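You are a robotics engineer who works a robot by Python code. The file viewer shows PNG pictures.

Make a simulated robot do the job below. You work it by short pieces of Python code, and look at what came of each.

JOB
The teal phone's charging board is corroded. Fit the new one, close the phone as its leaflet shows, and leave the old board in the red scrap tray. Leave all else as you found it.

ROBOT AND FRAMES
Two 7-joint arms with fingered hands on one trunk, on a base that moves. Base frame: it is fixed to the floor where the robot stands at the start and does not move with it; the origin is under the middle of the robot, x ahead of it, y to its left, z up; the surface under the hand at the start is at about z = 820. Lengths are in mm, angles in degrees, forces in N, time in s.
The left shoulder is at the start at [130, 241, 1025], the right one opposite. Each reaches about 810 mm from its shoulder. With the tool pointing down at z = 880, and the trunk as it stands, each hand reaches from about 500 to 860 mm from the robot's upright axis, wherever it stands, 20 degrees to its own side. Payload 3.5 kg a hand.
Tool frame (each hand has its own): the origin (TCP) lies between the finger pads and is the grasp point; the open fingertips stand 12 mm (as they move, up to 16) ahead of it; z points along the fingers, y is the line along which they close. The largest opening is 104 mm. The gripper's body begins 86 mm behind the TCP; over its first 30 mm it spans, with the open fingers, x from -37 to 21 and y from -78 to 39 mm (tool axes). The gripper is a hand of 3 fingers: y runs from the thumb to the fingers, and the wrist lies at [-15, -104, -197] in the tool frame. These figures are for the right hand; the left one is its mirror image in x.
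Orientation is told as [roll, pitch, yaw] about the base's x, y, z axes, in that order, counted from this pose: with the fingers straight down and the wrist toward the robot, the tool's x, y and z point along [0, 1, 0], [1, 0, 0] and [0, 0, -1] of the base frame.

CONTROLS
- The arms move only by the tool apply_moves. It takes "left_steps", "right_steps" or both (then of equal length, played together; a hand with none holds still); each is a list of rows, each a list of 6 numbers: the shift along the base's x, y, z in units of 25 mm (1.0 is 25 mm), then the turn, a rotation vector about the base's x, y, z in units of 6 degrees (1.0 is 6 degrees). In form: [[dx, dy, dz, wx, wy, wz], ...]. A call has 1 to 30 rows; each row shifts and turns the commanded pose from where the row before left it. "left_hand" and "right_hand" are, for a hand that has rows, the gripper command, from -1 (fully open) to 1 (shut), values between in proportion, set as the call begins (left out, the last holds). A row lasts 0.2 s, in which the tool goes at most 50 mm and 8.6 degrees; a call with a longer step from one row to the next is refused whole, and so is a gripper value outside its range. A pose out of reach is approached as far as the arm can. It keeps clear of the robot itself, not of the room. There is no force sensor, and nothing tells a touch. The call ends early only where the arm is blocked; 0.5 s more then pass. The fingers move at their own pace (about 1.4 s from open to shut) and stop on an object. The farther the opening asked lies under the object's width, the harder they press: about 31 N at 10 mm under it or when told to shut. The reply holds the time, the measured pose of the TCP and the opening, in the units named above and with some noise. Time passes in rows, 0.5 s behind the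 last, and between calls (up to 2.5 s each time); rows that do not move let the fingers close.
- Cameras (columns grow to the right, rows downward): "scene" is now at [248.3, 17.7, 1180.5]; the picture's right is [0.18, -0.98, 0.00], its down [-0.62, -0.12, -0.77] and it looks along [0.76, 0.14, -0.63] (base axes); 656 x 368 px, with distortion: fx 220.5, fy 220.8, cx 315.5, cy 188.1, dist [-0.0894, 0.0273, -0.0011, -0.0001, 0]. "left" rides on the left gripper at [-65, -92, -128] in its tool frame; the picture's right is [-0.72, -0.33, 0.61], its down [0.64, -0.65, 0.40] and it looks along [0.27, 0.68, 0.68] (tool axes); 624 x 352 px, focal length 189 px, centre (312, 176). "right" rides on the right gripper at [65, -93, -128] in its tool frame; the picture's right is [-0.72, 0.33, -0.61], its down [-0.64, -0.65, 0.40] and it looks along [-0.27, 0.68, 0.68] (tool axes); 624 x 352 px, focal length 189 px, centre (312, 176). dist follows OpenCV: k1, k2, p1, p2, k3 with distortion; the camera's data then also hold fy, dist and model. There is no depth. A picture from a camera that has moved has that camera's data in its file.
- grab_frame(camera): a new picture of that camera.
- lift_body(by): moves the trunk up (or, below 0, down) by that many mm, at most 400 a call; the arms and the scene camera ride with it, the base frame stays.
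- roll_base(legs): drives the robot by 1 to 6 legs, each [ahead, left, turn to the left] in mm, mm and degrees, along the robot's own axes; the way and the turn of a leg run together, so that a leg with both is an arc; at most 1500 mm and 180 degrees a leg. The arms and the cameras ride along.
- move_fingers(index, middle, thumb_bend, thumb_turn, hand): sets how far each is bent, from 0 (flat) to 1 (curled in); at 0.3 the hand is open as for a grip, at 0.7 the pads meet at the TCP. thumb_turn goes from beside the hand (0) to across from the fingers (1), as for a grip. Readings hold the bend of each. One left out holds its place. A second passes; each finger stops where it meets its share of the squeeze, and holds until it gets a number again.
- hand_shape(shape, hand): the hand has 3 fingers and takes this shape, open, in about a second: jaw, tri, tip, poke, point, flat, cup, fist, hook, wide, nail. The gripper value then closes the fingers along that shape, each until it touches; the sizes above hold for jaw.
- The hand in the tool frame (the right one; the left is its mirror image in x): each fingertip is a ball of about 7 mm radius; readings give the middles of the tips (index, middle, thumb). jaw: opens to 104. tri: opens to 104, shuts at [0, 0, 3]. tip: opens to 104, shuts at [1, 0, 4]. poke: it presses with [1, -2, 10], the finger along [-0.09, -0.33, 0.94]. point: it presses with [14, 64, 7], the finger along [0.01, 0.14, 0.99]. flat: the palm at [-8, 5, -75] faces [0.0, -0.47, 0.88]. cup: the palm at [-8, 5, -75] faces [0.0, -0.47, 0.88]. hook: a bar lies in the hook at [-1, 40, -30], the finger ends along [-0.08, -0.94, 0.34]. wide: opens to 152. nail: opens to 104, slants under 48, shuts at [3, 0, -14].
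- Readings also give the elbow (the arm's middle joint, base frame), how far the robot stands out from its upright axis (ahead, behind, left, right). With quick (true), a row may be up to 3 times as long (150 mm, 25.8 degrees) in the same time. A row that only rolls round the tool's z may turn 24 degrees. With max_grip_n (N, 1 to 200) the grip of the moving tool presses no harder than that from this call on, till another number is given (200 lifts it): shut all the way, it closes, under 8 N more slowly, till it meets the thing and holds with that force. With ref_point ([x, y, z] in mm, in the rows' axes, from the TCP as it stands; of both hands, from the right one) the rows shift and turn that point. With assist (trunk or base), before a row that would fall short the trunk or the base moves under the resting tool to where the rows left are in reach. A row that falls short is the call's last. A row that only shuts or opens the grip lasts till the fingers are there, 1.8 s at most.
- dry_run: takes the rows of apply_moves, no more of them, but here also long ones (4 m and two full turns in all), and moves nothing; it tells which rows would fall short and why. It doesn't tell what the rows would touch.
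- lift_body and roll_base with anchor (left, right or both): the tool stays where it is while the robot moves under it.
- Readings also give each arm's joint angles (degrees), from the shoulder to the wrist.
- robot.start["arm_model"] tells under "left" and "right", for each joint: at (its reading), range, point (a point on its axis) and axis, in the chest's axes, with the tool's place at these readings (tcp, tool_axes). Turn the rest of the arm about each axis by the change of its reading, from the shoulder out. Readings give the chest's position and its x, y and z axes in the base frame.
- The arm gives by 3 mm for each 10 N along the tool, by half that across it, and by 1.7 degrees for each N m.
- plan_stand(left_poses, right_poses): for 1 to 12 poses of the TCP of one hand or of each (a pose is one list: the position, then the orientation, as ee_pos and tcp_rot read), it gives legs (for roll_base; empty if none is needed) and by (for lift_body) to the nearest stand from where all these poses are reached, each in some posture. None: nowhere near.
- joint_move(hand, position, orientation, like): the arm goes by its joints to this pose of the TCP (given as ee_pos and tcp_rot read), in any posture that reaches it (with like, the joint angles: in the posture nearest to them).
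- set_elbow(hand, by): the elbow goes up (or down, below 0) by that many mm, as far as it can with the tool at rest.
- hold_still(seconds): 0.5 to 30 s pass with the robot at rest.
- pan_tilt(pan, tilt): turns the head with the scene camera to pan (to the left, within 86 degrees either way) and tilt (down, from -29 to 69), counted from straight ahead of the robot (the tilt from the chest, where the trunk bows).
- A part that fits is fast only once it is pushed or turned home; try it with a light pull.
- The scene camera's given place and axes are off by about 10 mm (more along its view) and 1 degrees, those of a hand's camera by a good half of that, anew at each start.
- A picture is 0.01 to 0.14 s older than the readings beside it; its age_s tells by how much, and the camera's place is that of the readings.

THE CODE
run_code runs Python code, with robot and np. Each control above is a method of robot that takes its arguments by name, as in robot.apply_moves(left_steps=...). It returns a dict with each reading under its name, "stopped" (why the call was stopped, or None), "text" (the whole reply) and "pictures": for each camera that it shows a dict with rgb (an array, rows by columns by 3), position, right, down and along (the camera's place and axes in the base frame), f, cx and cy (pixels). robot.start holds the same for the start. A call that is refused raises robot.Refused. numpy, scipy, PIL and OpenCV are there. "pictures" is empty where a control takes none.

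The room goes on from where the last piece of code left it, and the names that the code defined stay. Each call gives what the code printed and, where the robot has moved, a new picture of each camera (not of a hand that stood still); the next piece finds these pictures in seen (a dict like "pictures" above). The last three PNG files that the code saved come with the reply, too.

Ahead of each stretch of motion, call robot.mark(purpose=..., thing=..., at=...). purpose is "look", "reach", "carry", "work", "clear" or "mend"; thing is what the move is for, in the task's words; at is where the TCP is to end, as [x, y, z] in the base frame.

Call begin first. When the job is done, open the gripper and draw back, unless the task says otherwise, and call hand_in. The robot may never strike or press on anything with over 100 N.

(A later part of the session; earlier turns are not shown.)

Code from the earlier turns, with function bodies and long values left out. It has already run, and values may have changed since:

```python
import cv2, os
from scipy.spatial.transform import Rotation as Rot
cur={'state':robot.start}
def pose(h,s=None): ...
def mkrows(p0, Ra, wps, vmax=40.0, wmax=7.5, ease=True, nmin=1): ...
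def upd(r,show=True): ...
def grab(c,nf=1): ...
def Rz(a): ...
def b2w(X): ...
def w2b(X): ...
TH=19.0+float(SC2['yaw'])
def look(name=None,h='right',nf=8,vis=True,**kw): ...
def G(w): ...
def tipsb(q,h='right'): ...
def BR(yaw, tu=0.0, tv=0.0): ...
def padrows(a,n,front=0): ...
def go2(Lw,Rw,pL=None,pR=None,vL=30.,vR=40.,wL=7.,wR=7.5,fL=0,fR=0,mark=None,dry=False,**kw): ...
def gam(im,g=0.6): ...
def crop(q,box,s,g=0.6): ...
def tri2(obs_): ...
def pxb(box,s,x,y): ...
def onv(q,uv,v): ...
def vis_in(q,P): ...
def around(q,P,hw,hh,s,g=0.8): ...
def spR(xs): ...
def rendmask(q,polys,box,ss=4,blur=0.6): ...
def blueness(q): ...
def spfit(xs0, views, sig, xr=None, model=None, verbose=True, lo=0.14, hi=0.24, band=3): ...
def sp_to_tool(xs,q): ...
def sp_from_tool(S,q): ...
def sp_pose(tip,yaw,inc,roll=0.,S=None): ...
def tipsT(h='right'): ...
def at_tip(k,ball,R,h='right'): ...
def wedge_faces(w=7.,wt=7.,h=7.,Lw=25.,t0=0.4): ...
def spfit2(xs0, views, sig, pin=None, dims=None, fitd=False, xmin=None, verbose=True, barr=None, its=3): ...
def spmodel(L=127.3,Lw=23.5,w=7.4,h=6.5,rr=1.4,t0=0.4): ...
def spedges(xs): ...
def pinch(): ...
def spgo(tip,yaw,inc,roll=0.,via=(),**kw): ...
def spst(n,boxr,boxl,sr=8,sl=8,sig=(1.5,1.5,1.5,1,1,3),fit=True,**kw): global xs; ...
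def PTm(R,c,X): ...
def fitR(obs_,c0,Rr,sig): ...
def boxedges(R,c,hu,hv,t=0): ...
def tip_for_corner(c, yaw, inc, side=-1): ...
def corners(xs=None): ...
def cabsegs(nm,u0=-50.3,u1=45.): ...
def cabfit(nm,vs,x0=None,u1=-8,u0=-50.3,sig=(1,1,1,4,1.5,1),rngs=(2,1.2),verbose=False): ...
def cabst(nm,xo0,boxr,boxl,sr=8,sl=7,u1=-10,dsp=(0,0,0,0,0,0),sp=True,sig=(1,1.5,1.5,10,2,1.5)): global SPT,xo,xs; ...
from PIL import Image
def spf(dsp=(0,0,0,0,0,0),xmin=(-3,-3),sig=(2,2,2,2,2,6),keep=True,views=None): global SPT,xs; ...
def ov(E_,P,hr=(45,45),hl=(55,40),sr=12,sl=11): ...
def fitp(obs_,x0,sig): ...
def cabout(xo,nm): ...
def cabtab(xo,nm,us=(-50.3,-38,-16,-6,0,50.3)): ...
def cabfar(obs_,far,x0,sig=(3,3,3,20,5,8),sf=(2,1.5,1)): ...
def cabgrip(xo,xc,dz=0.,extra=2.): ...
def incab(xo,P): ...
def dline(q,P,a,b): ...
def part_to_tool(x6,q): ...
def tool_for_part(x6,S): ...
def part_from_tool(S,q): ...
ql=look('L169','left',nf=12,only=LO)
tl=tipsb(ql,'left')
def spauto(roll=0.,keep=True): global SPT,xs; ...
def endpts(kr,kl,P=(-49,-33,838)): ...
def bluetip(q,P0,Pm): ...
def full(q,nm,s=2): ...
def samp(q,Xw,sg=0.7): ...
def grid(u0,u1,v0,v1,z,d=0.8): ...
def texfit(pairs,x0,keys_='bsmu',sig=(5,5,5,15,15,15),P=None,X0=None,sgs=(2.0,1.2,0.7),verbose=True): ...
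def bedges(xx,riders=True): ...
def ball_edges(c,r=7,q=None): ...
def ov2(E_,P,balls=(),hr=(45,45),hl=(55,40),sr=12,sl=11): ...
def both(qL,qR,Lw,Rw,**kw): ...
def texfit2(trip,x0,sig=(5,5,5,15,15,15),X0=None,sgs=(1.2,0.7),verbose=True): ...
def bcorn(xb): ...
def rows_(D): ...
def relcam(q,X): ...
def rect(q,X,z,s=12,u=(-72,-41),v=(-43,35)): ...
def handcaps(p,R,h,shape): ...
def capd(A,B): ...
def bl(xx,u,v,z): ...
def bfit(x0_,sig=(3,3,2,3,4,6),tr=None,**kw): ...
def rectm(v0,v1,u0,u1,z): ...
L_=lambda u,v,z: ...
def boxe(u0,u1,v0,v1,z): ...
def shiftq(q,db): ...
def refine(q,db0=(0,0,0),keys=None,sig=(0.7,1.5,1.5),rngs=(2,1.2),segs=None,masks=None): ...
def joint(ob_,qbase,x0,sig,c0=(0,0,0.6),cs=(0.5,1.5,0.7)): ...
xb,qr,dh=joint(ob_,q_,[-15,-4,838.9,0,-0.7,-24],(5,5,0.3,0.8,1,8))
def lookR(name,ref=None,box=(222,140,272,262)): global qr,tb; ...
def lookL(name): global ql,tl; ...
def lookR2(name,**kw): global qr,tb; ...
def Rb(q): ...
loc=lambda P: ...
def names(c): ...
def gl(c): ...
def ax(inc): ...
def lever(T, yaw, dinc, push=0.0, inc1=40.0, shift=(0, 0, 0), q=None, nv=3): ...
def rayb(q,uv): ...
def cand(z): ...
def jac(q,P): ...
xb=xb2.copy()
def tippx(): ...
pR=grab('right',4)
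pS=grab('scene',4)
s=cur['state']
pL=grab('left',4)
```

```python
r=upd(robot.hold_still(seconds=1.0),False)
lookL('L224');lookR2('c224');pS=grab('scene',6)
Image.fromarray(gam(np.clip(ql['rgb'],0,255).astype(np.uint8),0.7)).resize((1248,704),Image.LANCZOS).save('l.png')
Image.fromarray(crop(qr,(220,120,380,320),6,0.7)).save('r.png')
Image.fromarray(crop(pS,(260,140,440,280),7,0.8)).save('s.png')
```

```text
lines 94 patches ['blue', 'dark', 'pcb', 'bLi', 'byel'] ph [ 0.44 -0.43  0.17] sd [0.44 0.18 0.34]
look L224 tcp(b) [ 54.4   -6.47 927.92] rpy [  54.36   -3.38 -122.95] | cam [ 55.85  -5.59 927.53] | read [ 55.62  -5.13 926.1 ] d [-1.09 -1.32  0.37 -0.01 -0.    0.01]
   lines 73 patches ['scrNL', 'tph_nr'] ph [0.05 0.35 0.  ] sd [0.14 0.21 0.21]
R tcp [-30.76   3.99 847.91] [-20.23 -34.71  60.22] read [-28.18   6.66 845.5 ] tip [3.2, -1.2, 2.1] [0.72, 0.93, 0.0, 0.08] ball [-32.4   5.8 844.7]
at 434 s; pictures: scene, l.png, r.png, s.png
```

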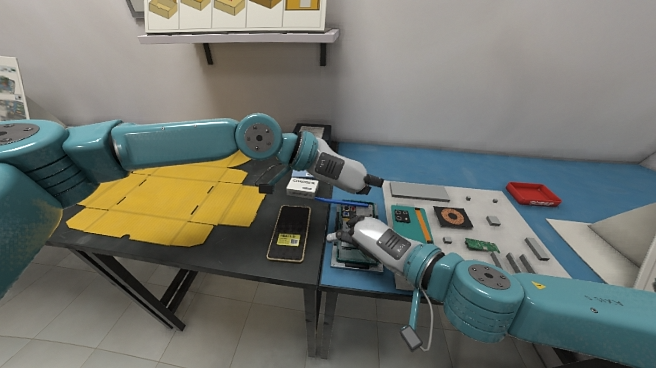

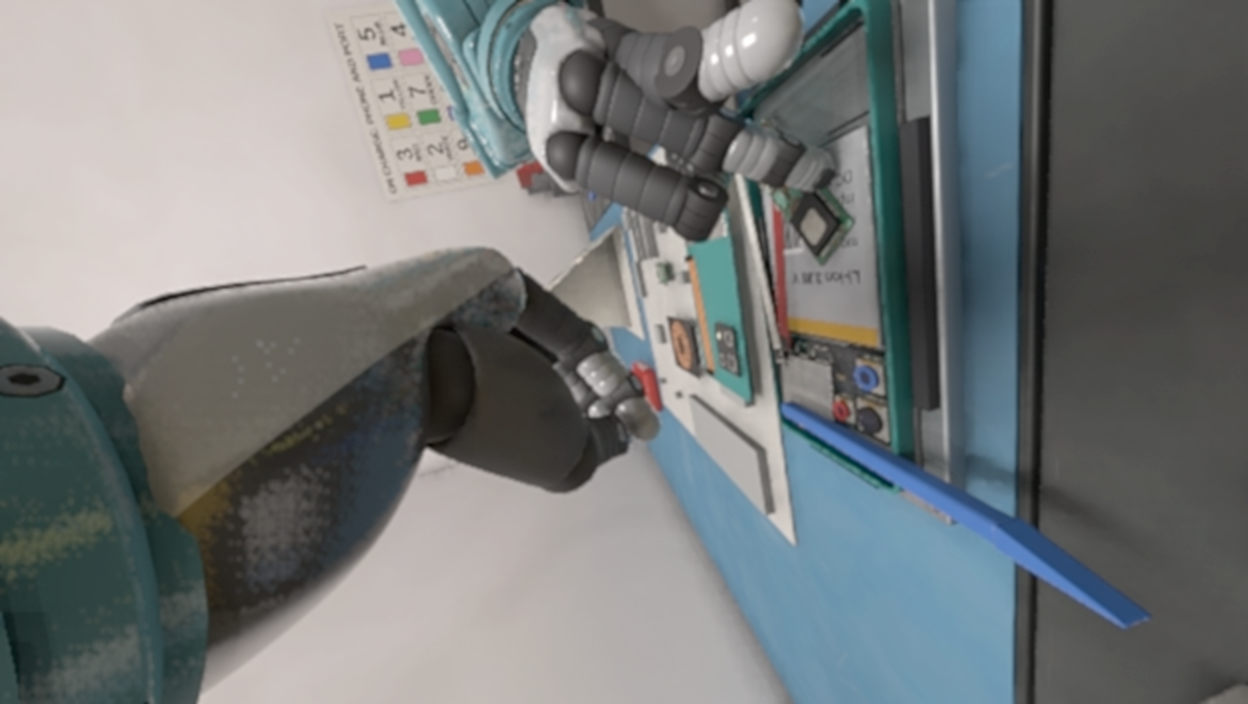

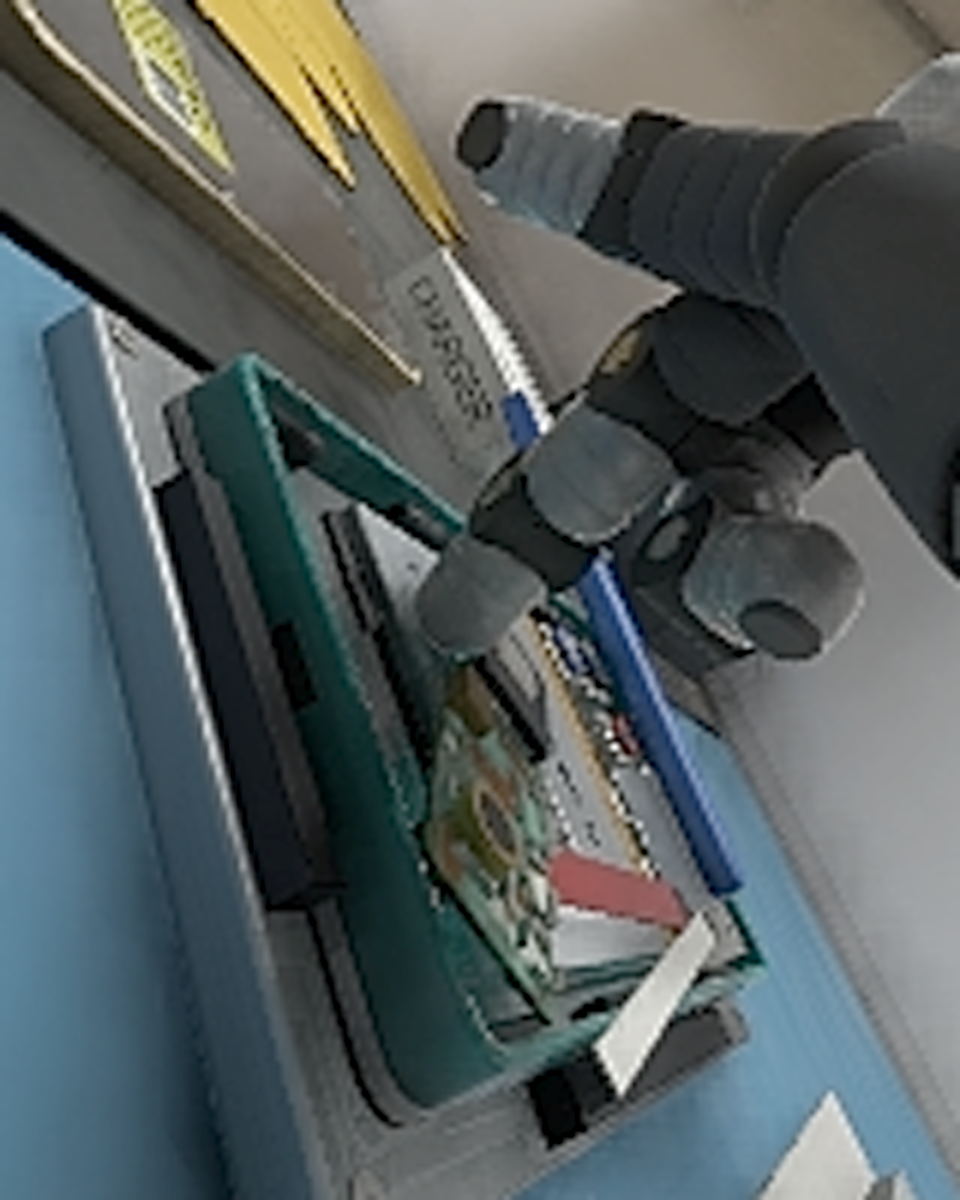

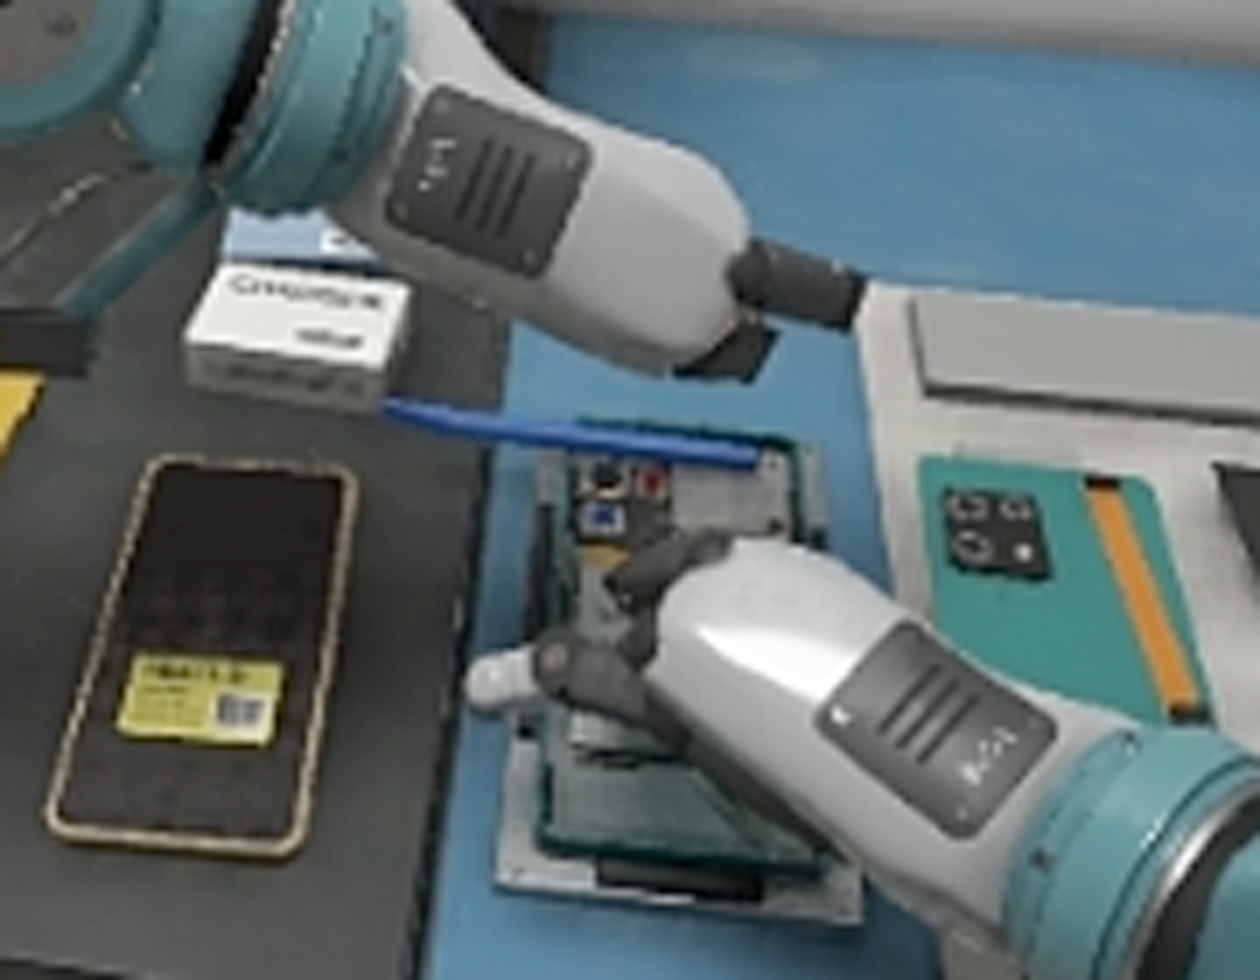

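```python
Image.fromarray(crop(qr,(275,205,345,300),12,0.7)).save('r.png')
Image.fromarray(crop(ql,(360,65,450,145),12,0.7)).save('l.png')
```

```text
at 434 s; pictures: r.png, l.png
```

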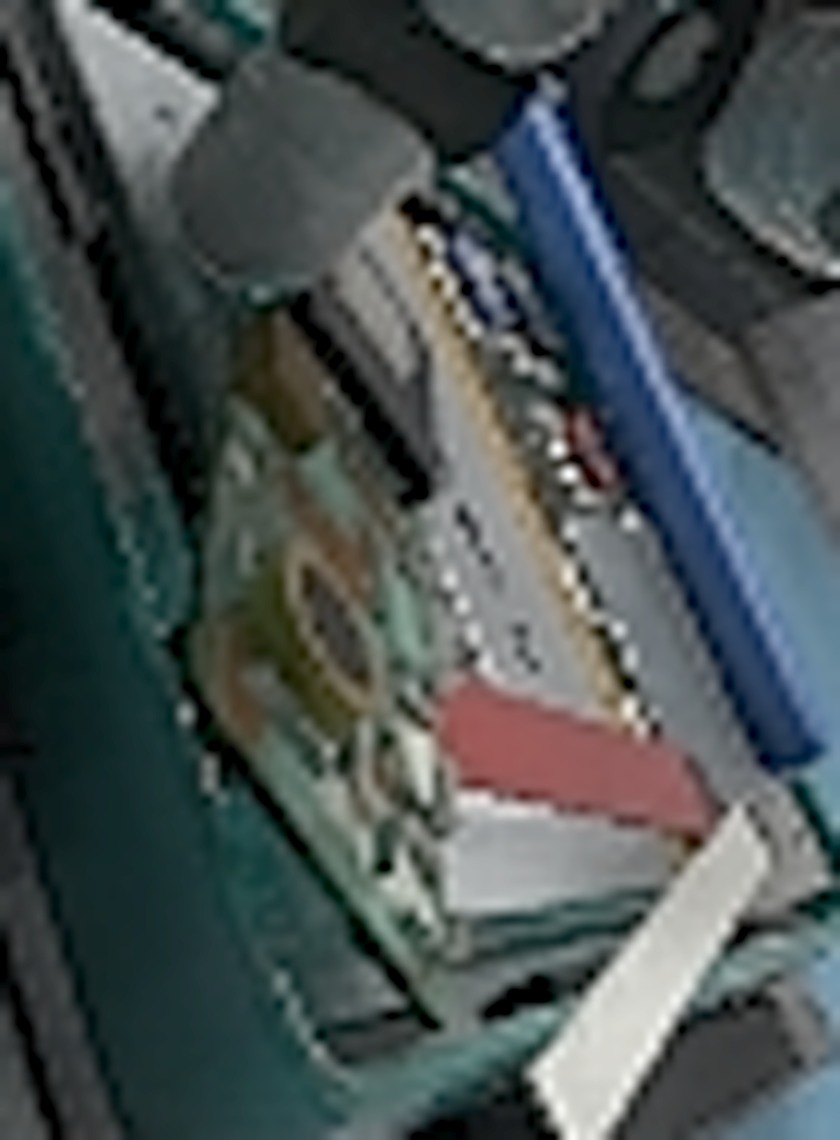

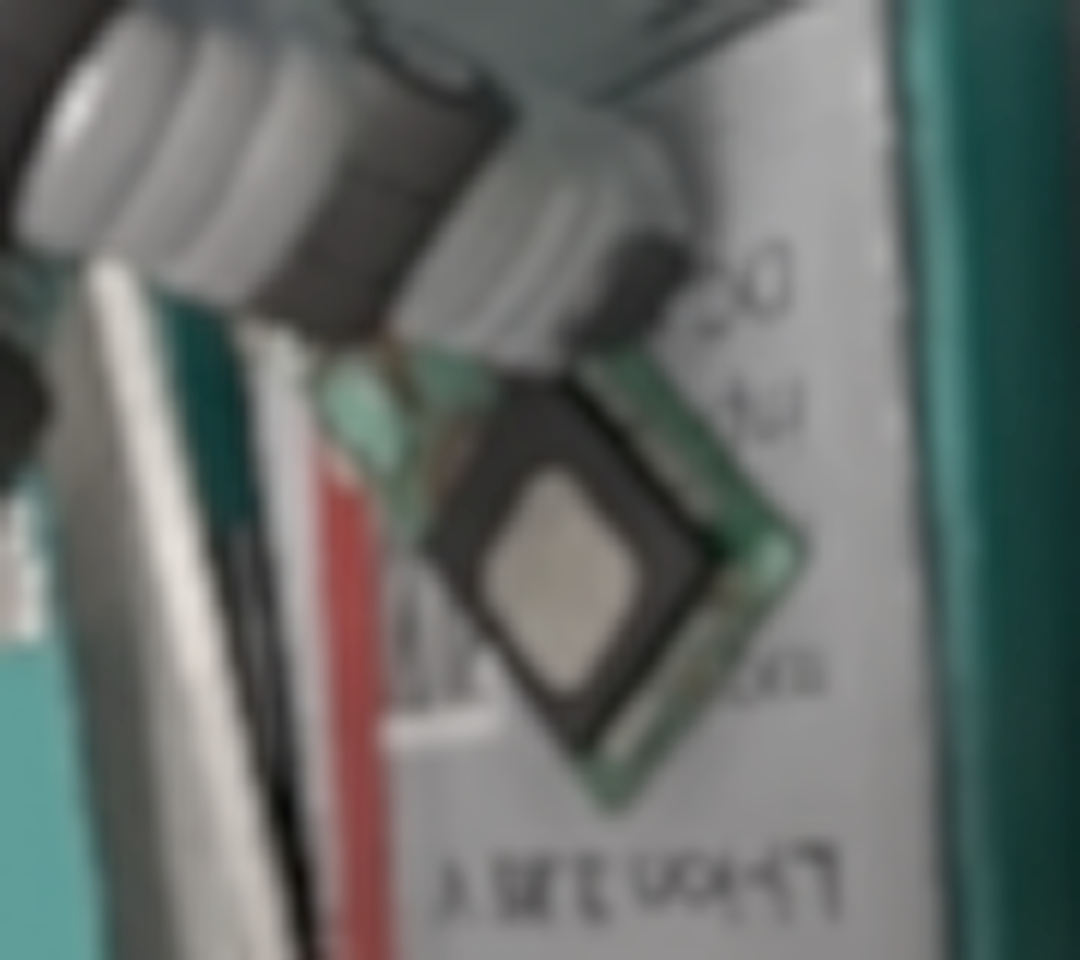

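```python
br=(275,205,345,300);bx=(360,65,450,145)
ob_=[(ql,pxb(bx,12,808,540),L_(-68,31,833.5)),(ql,pxb(bx,12,615,822),L_(-44.5,31,833.5)),(ql,pxb(bx,12,575,752),L_(-48.3,27.6,837.1)),(ql,pxb(bx,12,420,540),L_(-48.3,6.3,837.1)),
 (qr,pxb(br,12,188,660),L_(-68,-39.3,833.5)),(qr,pxb(br,12,445,1010),L_(-44.5,-39.3,833.5)),(qr,pxb(br,12,335,625),L_(-61,-28.3,837.1)),(qr,pxb(br,12,440,460),L_(-48.3,6.3,837.1))]
x0=xb.copy();x0[5]=-50
xb=fitp(ob_,x0,(8,8,0.7,3,3,15))
print([bl(xb,*c).round(1).tolist() for c in [(-68,31,833.5),(-44.5,31,833.5),(-44.5,-39.3,833.5),(-68,-39.3,833.5),(-61,-28.3,837.1),(-56.6,17,837.1)]])
# spudger
tp,e=tri2([(qr,pxb((220,120,380,320),6,512,396)),(ql,np.array([569.,311.]))]);bt,e2=tri2([(qr,pxb(br,12,800,755)),(ql,np.array([393.,205.]))]);print(tp,e,bt,e2,np.linalg.norm(tp-bt))
ov2(bedges(xb),bl(xb,-56,0,836),hr=(45,55),hl=(55,45),sr=10,sl=10)
```

```text
fit [-29.03 -11.2  838.45  -1.2   -2.05 -48.35] res [-0.1  0.   0.2 -0.2 -0.4  0.2 -0.8  0.5  0.4  0.9 -0.  -0.1 -0.6 -1.2 -1.5  0.3]
[[-10.0, 20.3, 837.3], [5.6, 2.7, 838.2], [-46.9, -43.9, 839.6], [-62.5, -26.4, 838.8], [-49.7, -24.2, 842.4], [-12.9, 2.6, 841.6]]
[ 81.26  97.52 847.66] [0.58, 0.58] [ 80.42 -30.45 842.78] [0.2, 0.2] 128.06607634656183
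r.png (258, 185, 348, 295) 10
l.png (339, 52, 449, 142) 10
at 434 s; pictures: r.png, l.png
```

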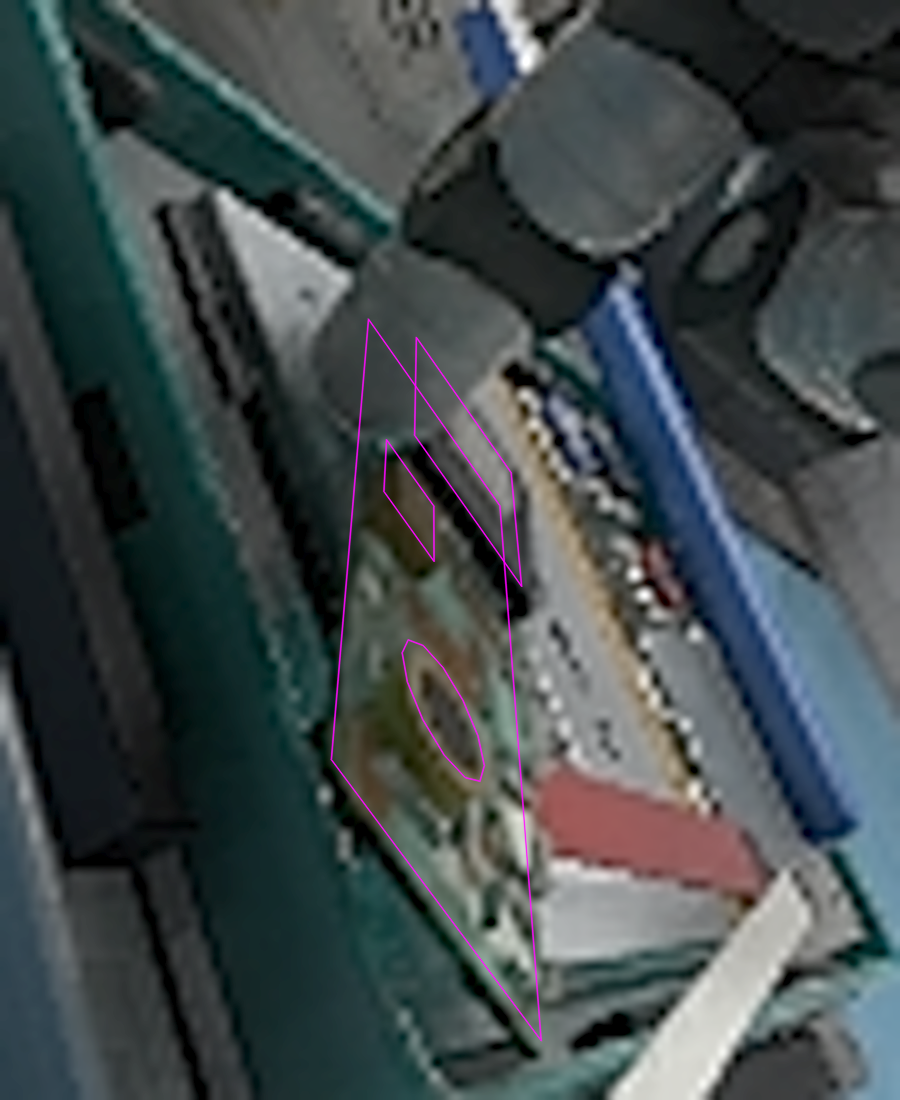

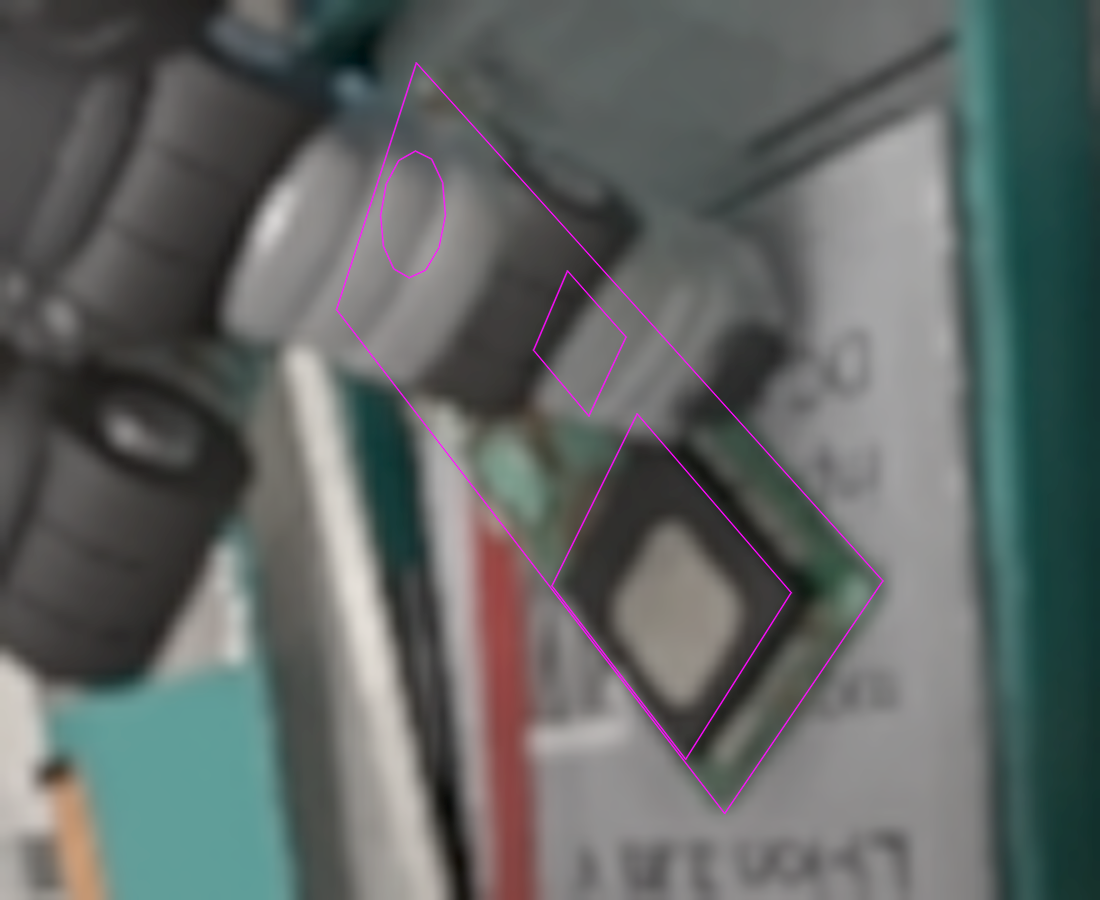

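```python
def nailcaps(p,R,h,w=26):
    sx=1 if h=='right' else -1;g=w/2+7.3
    C=[((3,g,-14.5),(5,g+27,-22),9),((5,g+27,-22),(6,g+30,-55),11),((6,g+30,-55),(6,25,-80),11),((-11,5,-25),(-11,38,-28),9),((-11,38,-28),(-14,25,-80),11),
       ((2,-g,-14.5),(0,-g-30,-30),10),((0,-g-30,-30),(0,-45,-95),18),((-8,10,-95),(-8,-50,-110),30),((-8,-50,-110),(-15,-104,-197),42),((65,-93,-128),(70,-105,-140),28),((65,-100,-140),(0,-95,-180),14)]
    return [(p+R@(np.array(a)*[sx,1,1]),p+R@(np.array(b)*[sx,1,1]),r) for a,b,r in C]
SPK=bl(xb,-56.65,16.95,835.5);PIN=bl(xb,-55.5,-4,840.5);print(SPK,PIN)
RL=BR(-48.3);pLt=b2w(SPK+[0,0,7.3])-RL@np.array([-2.5,0,-14.5])
CL=nailcaps(pLt,RL,'left')
for yaw in (20,40,60,80,100):
  for tilt in (30,38,44):
    for az in (30,45):
        tu,tv=tilt*np.cos(np.radians(az)),tilt*np.sin(np.radians(az));R=BR(yaw,tu,tv);p=b2w(PIN)-R@np.array([2,-1,3.])
        CR=handcaps(p,R,'right','poke');low=[(w2b(c[1])-[0,0,c[2]]).round().tolist() for c in CR[6:9]]
        print(yaw,tilt,az,capd(CL,CR),low)
```

```text
[-12.97   2.55 840.02] [-27.91 -12.01 845.5 ]
20 30 30 (np.float64(-5.5), 7, 1) [[-116.0, -59.0, 889.0], [-197.0, -98.0, 925.0], [-199.0, -4.0, 898.0]]
20 30 45 (np.float64(-8.1), 7, 4) [[-109.0, -69.0, 890.0], [-185.0, -115.0, 928.0], [-192.0, -18.0, 911.0]]
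20 38 30 (np.float64(-5.8), 7, 4) [[-125.0, -60.0, 875.0], [-213.0, -99.0, 899.0], [-207.0, -3.0, 878.0]]
20 38 45 (np.float64(-10.0), 7, 4) [[-117.0, -72.0, 876.0], [-199.0, -120.0, 903.0], [-200.0, -20.0, 895.0]]
20 44 30 (np.float64(-5.7), 7, 4) [[-131.0, -60.0, 864.0], [-223.0, -97.0, 878.0], [-211.0, 0.0, 863.0]]
20 44 45 (np.float64(-9.7), 7, 4) [[-123.0, -73.0, 866.0], [-209.0, -120.0, 883.0], [-205.0, -19.0, 883.0]]
40 30 30 (np.float64(-15.3), 6, 4) [[-105.0, -73.0, 890.0], [-177.0, -127.0, 928.0], [-201.0, -46.0, 886.0]]
40 30 45 (np.float64(-9.7), 6, 4) [[-98.0, -83.0, 889.0], [-164.0, -144.0, 926.0], [-195.0, -58.0, 895.0]]
40 38 30 (np.float64(-14.6), 6, 4) [[-115.0, -74.0, 876.0], [-194.0, -130.0, 902.0], [-209.0, -43.0, 863.0]]
40 38 45 (np.float64(-7.1), 6, 4) [[-107.0, -86.0, 875.0], [-179.0, -149.0, 899.0], [-203.0, -58.0, 875.0]]
40 44 30 (np.float64(-13.1), 6, 4) [[-122.0, -74.0, 865.0], [-205.0, -129.0, 881.0], [-213.0, -39.0, 846.0]]
40 44 45 (np.float64(-4.3), 6, 4) [[-113.0, -87.0, 864.0], [-189.0, -150.0, 879.0], [-207.0, -55.0, 860.0]]
60 30 30 (np.float64(-16.8), 6, 4) [[-92.0, -82.0, 895.0], [-149.0, -149.0, 936.0], [-190.0, -87.0, 880.0]]
60 30 45 (np.float64(-13.9), 6, 4) [[-84.0, -92.0, 891.0], [-135.0, -166.0, 930.0], [-183.0, -98.0, 884.0]]
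60 38 30 (np.float64(-13.6), 6, 4) [[-103.0, -85.0, 882.0], [-167.0, -153.0, 912.0], [-199.0, -84.0, 856.0]]
60 38 45 (np.float64(-9.8), 6, 4) [[-93.0, -97.0, 878.0], [-151.0, -172.0, 904.0], [-191.0, -97.0, 861.0]]
60 44 30 (np.float64(-11.5), 6, 4) [[-110.0, -86.0, 871.0], [-180.0, -153.0, 892.0], [-203.0, -81.0, 837.0]]
60 44 45 (np.float64(-6.7), 6, 4) [[-100.0, -98.0, 867.0], [-163.0, -174.0, 883.0], [-197.0, -94.0, 844.0]]
80 30 30 (np.float64(-6.4), 6, 1) [[-76.0, -87.0, 901.0], [-117.0, -159.0, 950.0], [-167.0, -123.0, 882.0]]
80 30 45 (np.float64(-6.7), 7, 3) [[-68.0, -97.0, 896.0], [-101.0, -177.0, 939.0], [-159.0, -134.0, 880.0]]
80 38 30 (np.float64(-4.9), 6, 1) [[-88.0, -90.0, 890.0], [-138.0, -165.0, 928.0], [-177.0, -122.0, 858.0]]
80 38 45 (np.float64(-1.5), 7, 3) [[-78.0, -102.0, 883.0], [-119.0, -186.0, 915.0], [-168.0, -133.0, 856.0]]
80 44 30 (np.float64(-3.6), 6, 1) [[-97.0, -92.0, 880.0], [-152.0, -167.0, 910.0], [-183.0, -119.0, 839.0]]
80 44 45 (np.float64(1.2), 7, 3) [[-85.0, -105.0, 873.0], [-132.0, -190.0, 896.0], [-175.0, -130.0, 838.0]]
100 30 30 (np.float64(-6.8), 6, 3) [[-61.0, -85.0, 909.0], [-84.0, -158.0, 966.0], [-135.0, -150.0, 891.0]]
100 30 45 (np.float64(-3.0), 6, 1) [[-52.0, -96.0, 903.0], [-68.0, -176.0, 953.0], [-125.0, -160.0, 884.0]]
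100 38 30 (np.float64(-5.3), 6, 3) [[-74.0, -90.0, 899.0], [-108.0, -166.0, 948.0], [-147.0, -150.0, 869.0]]
100 38 45 (np.float64(-0.1), 6, 1) [[-63.0, -103.0, 892.0], [-87.0, -188.0, 932.0], [-136.0, -162.0, 860.0]]
100 44 30 (np.float64(-3.8), 6, 3) [[-83.0, -93.0, 891.0], [-124.0, -170.0, 932.0], [-155.0, -149.0, 851.0]]
100 44 45 (np.float64(2.0), 6, 1) [[-71.0, -107.0, 882.0], [-102.0, -194.0, 915.0], [-144.0, -160.0, 842.0]]
at 434 s; pictures: none, as the robot has not moved
```

```python
PIN=bl(xb,-56,-10,840.5)
RR=BR(42,9,8);pRt=b2w(PIN)-RR@np.array([14,64,7.])
pRh=pRt+Rz(TH)@np.array([-12,-10,45.])
pLh=b2w(np.array([SPK[0]+2,SPK[1]+2,882]))
print(w2b(pRt),w2b(pRh))
pR0,RR0=pose('right');pL0,RL0=pose('left')
Rw=[(pR0+Rz(TH)@np.array([-3,0,14.]),RR0),(pRh,RR)]
Lw=[(pLh+Rz(TH)@np.array([25,10,35.]),BR(-70,-10,0)),(pLh,RL)]
a=mkrows(pL0,RL0,Lw,30,7.5);b=mkrows(pR0,RR0,Rw,14,7)
n_=max(len(a),len(b));print(len(a),len(b))
def play(p,R,rows):
    out=[(p,R)]
    for r_ in rows:
        r_=np.array(r_);p=p+r_[:3]*25;R=Rot.from_rotvec(np.radians(r_[3:]*6)).as_matrix()@R;out.append((p,R))
    return out
A=play(pL0,RL0,padrows(a,n_,0));B=play(pR0,RR0,padrows(b,n_,0))
print([capd(handcaps(*x_,'left','jaw'),handcaps(*y_,'right','poke'))[0] for x_,y_ in zip(A,B)])
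go2(Lw,Rw,vL=30,wL=7.5,vR=14,wR=7,dry=True)
# reach of the new board with the left hand
d=robot.plan_stand(left_poses=[[*map(float,b2w(np.array([3.5,-246,829.]))),0,0,float(TH)]]);print(d['text'])
```

```text
[-71.55 -68.46 839.13] [-83.55 -78.46 884.13]
15 10
[np.float64(36.7), np.float64(34.7), np.float64(34.0), np.float64(36.3), np.float64(38.4), np.float64(40.2), np.float64(43.1), np.float64(47.8), np.float64(54.4), np.float64(62.7), np.float64(67.7), np.float64(69.3), np.float64(64.6), np.float64(58.7), np.float64(53.6), np.float64(50.8)]
DRY: 15 every row is in reach
left fingertips at the last pose, as now bent (base frame): [[633.0, 167.0, 885.0], [654.0, 173.0, 876.0], [646.0, 174.0, 885.0]]
right fingertips at the last pose, as now bent (base frame): [[592.0, 70.0, 877.0], [597.0, 52.0, 925.0], [579.0, 114.0, 918.0]]
legs: [[0.0, -75.0, 0.0], [0.0, 0.0, -15.0]]
by: 0.0
at 434 s; pictures: scene
```

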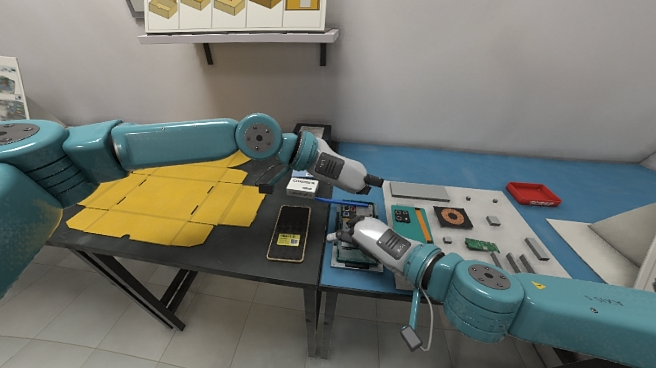

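```python
r=go2(Lw,Rw,vL=30,wL=7.5,vR=14,wR=7,mark=('reach','speaker on the old board','left'),left_hand=G(40),max_grip_n=14)
r=upd(robot.hand_shape(shape='nail',hand='left'),False)
robot.mark(purpose='reach',thing='old charging board',at=[float(x) for x in pRt])
r=upd(robot.hand_shape(shape='point',hand='right'),False)
s=cur['state'];print(s['left_fingertips'],s['left_width'],s['right_fingertips'],s['right_bend'])
lookL('L225');qr=look('c225');tb=tipsb(qr);print(tb.round(1),tl.round(1))
Image.fromarray(gam(np.clip(ql['rgb'],0,255).astype(np.uint8),0.7)).resize((1248,704),Image.LANCZOS).save('l.png')
Image.fromarray(gam(np.clip(qr['rgb'],0,255).astype(np.uint8),0.7)).resize((1248,704),Image.LANCZOS).save('r.png')
```

```text
t 438.0 stopped None
  left [639.1, 169.8, 882.9] [-0.1, 0.3, -28.9] w 40.7 jaw q [157.0, 7.2, -137.7, 107.4, 110.1, -17.4, 39.3]
  right [596.3, 67.2, 879.3] [0.3, -11.6, 60.6] w 0.2 poke q [117.3, 58.5, -93.1, 141.4, 61.1, -53.6, 51.4]
[[0.0, 59.2, 2.0], [8.9, -3.4, -46.2], [-1.4, -58.6, 1.3]] 92.2 [[14.7, 66.0, -0.8], [-9.4, -8.3, -52.4], [19.3, 32.9, -26.7]] [0.26, 0.96, 1.0, 0.6]
   lines 112 patches ['scrNL', 'scrNR', 'tph_fr', 'bLi'] ph [0.28 0.07 0.02] sd [0.18 0.21 0.19]
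look L225 tcp(b) [-10.42   2.62 883.97] rpy [ -0.08   0.39 -48.09] | cam [ -9.85   2.36 881.7 ] | read [-10.9    3.06 882.4 ] d [-0.61  0.04  2.28 -0.    0.01  0.01]
   lines 116 patches ['lab', 'lab2', 'scrNL', 'scrNR', 'tph_nr', 'bLi'] ph [ 0.19  0.24 -0.  ] sd [0.1  0.2  0.19]
look c225 tcp(b) [-85.02 -77.42 879.43] rpy [  0.34 -11.53  41.34] | cam [-84.1  -77.51 877.85] | read [-84.34 -79.54 878.9 ] d [-0.97 -0.13  1.57  0.   -0.   -0.06]
[[-46.3 -23.8 893.5]
 [-92.6 -97.  929.1]
 [-77.5 -45.3 912.3]] [[ 29.1 -41.4 881.6]
 [ -5.8  10.9 930.2]
 [-50.6  45.3 883.1]]
at 448 s; pictures: scene, right, left, l.png, r.png
```

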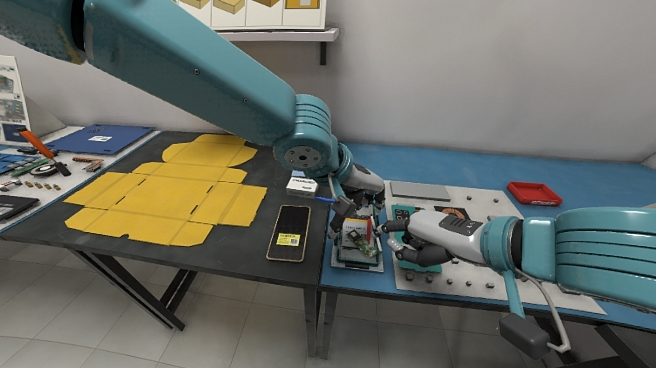

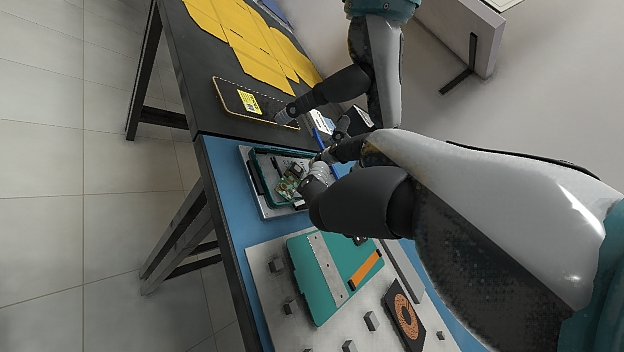

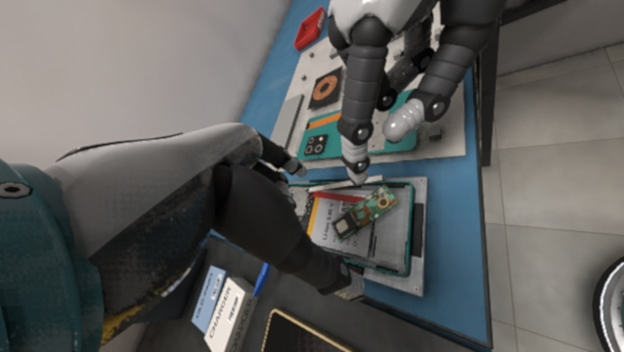

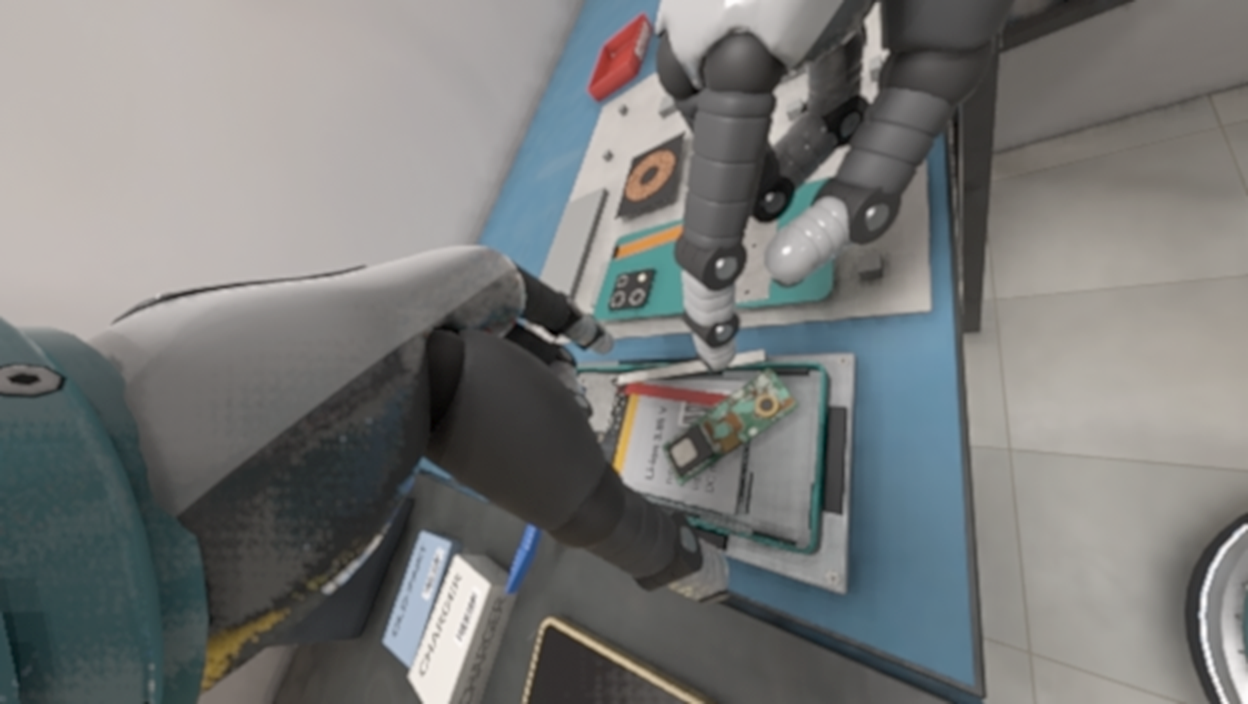

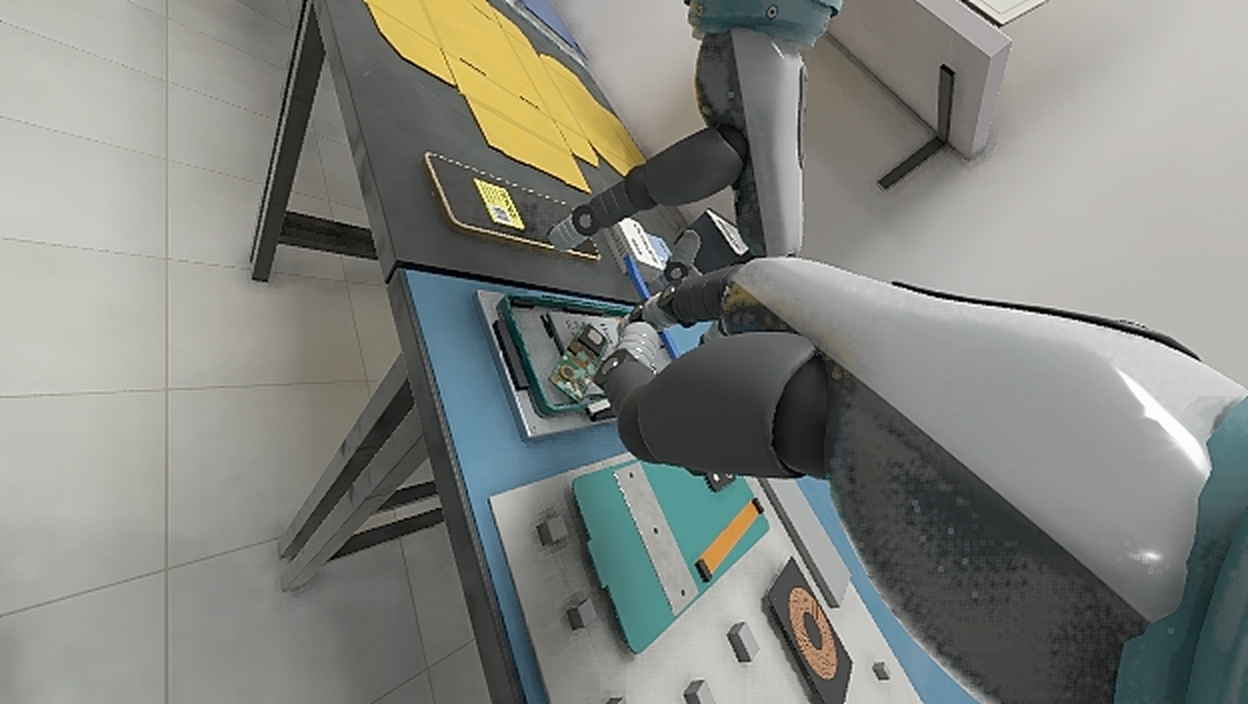

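```python
ov2(bedges(xb),bl(xb,-56,-4,836),hr=(28,28),hl=(42,36),sr=20,sl=14)
```

```text
r.png (264, 150, 320, 206) 20
l.png (317, 175, 401, 247) 14
at 448 s; pictures: r.png, l.png
```

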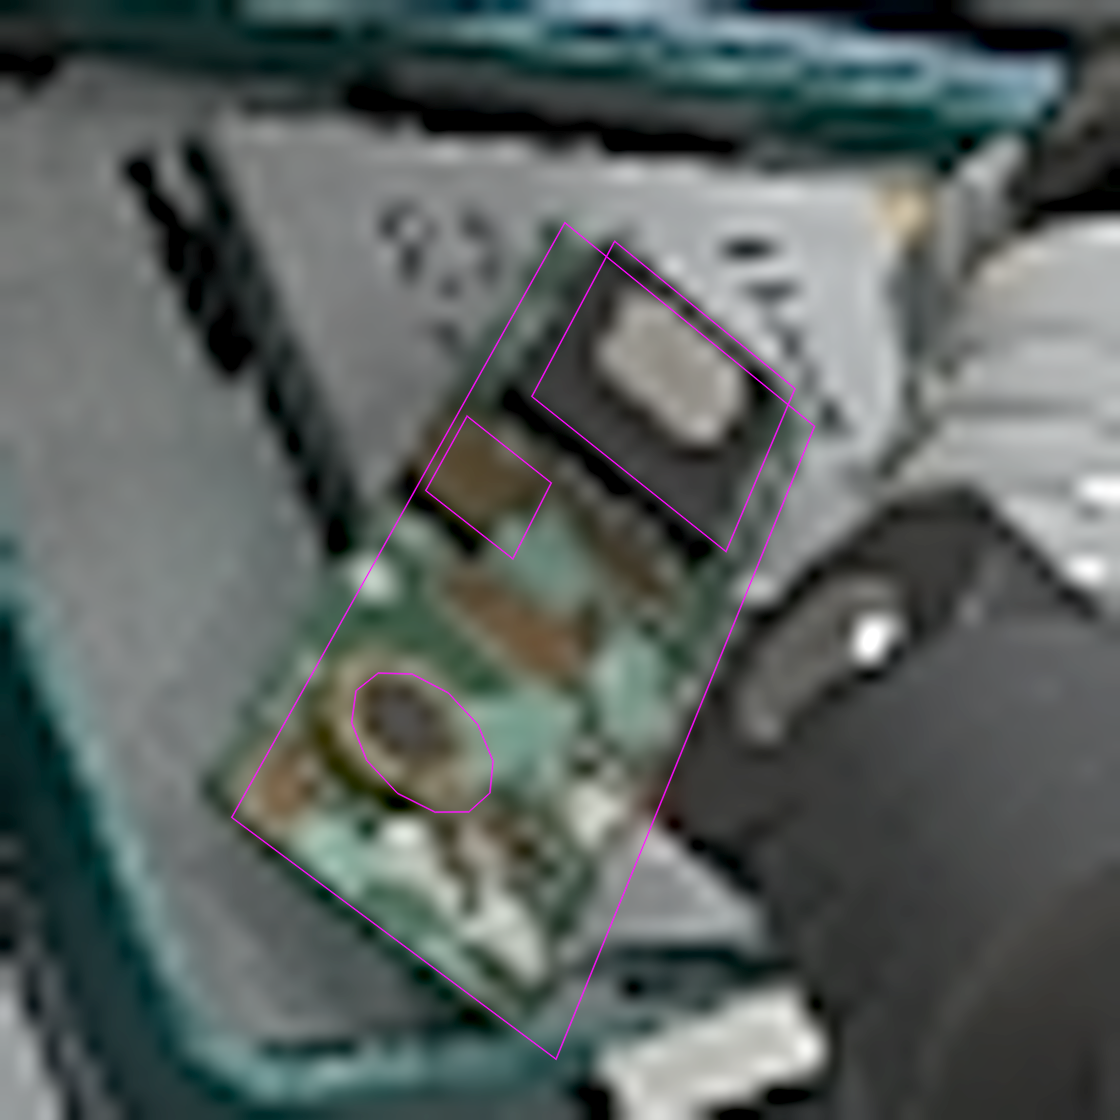

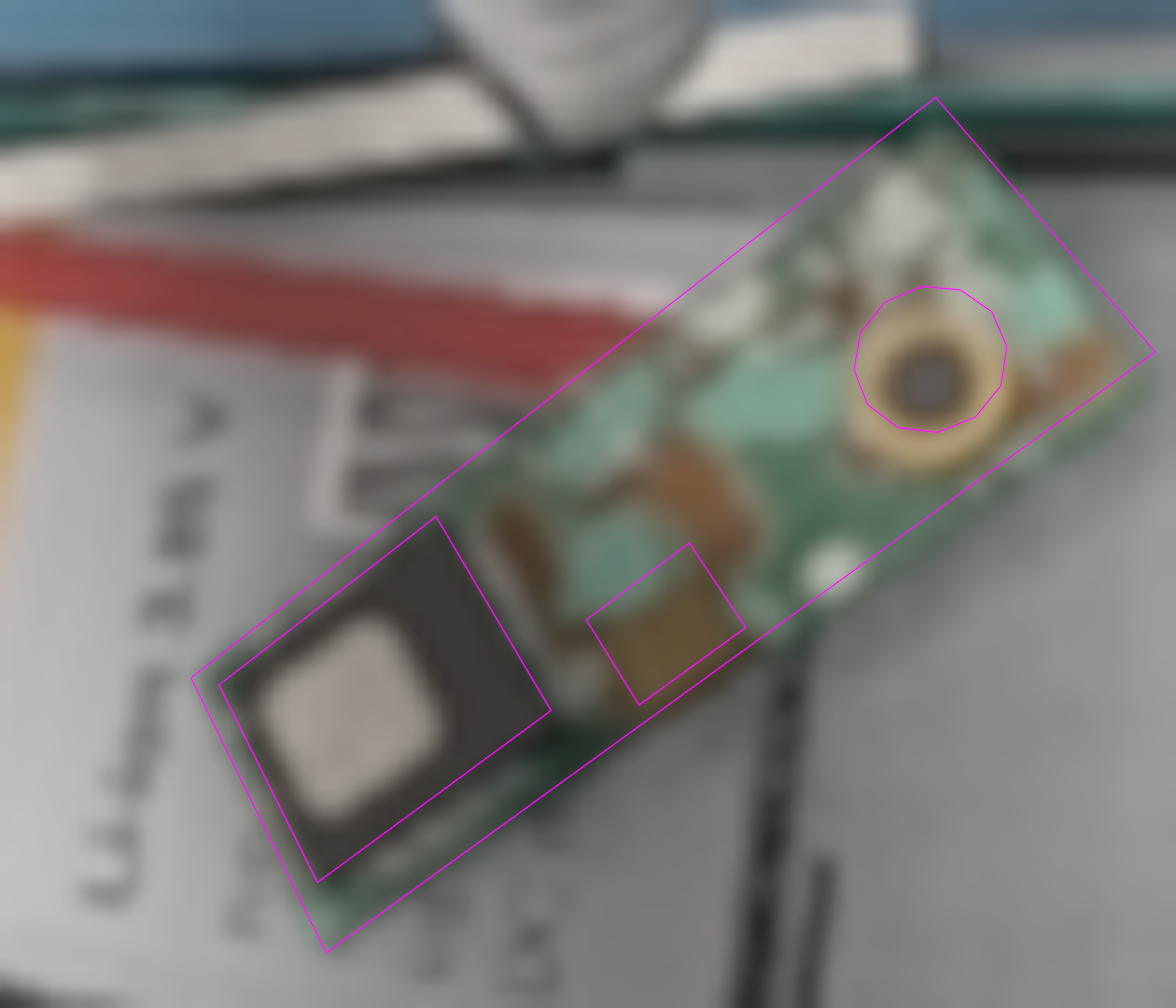

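```python
br=(264,150,320,206);bx=(317,175,401,247)
ob_=[(ql,pxb(bx,14,328,955),L_(-68,31,833.5)),(ql,pxb(bx,14,195,675),L_(-44.5,31,833.5)),(ql,pxb(bx,14,935,125),L_(-44.5,-39.3,833.5)),(ql,pxb(bx,14,1150,385),L_(-68,-39.3,833.5)),(ql,pxb(bx,14,929,382),L_(-61,-28.3,837.1)),(ql,pxb(bx,14,436,522),L_(-48.3,6.3,837.1)),
 (qr,pxb(br,20,555,222),L_(-68,31,833.5)),(qr,pxb(br,20,212,785),L_(-68,-39.3,833.5)),(qr,pxb(br,20,535,1005),L_(-44.5,-39.3,833.5)),(qr,pxb(br,20,403,717),L_(-61,-28.3,837.1))]
xb=fitp(ob_,xb,(8,8,1.0,3,3,15))
print([bl(xb,*c).round(1).tolist() for c in [(-68,31,833.5),(-44.5,31,833.5),(-44.5,-39.3,833.5),(-68,-39.3,833.5),(-61,-28.3,837.1),(-56.65,17,837.1)]])
ws,e=tri2([(qr,pxb(br,20,672,367)),(ql,pxb(bx,14,350,715))]);print('white square',ws,e,loc(ws))
mo,e=tri2([(qr,pxb(br,20,403,717)),(ql,pxb(bx,14,929,382))]);print('motor',mo,e,loc(mo))
ov2(bedges(xb),bl(xb,-56,-4,836),hr=(28,28),hl=(42,36),sr=20,sl=14)
```

```text
fit [-28.89 -10.05 838.05  -2.85  -3.73 -50.22] res [-0.4  0.3 -0.2  0.3  0.4 -0.6  0.4  0.  -0.   0.4 -0.1  0.5  0.2  0.5  0.1 -0.3  0.3  1.   0.3 -0.3]
[[-8.8, 20.7, 835.6], [6.2, 2.7, 837.1], [-47.9, -42.1, 840.6], [-62.9, -24.1, 839.1], [-50.0, -22.1, 842.6], [-12.3, 3.4, 840.6]]
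white square [-11.59   4.41 842.04] [0.27, 0.27] [-56.9  18.2 838.6]
motor [-50.04 -22.45 842.28] [0.21, 0.21] [-60.8 -28.5 836.8]
r.png (264, 149, 320, 205) 20
l.png (317, 177, 401, 249) 14
at 448 s; pictures: r.png, l.png
```

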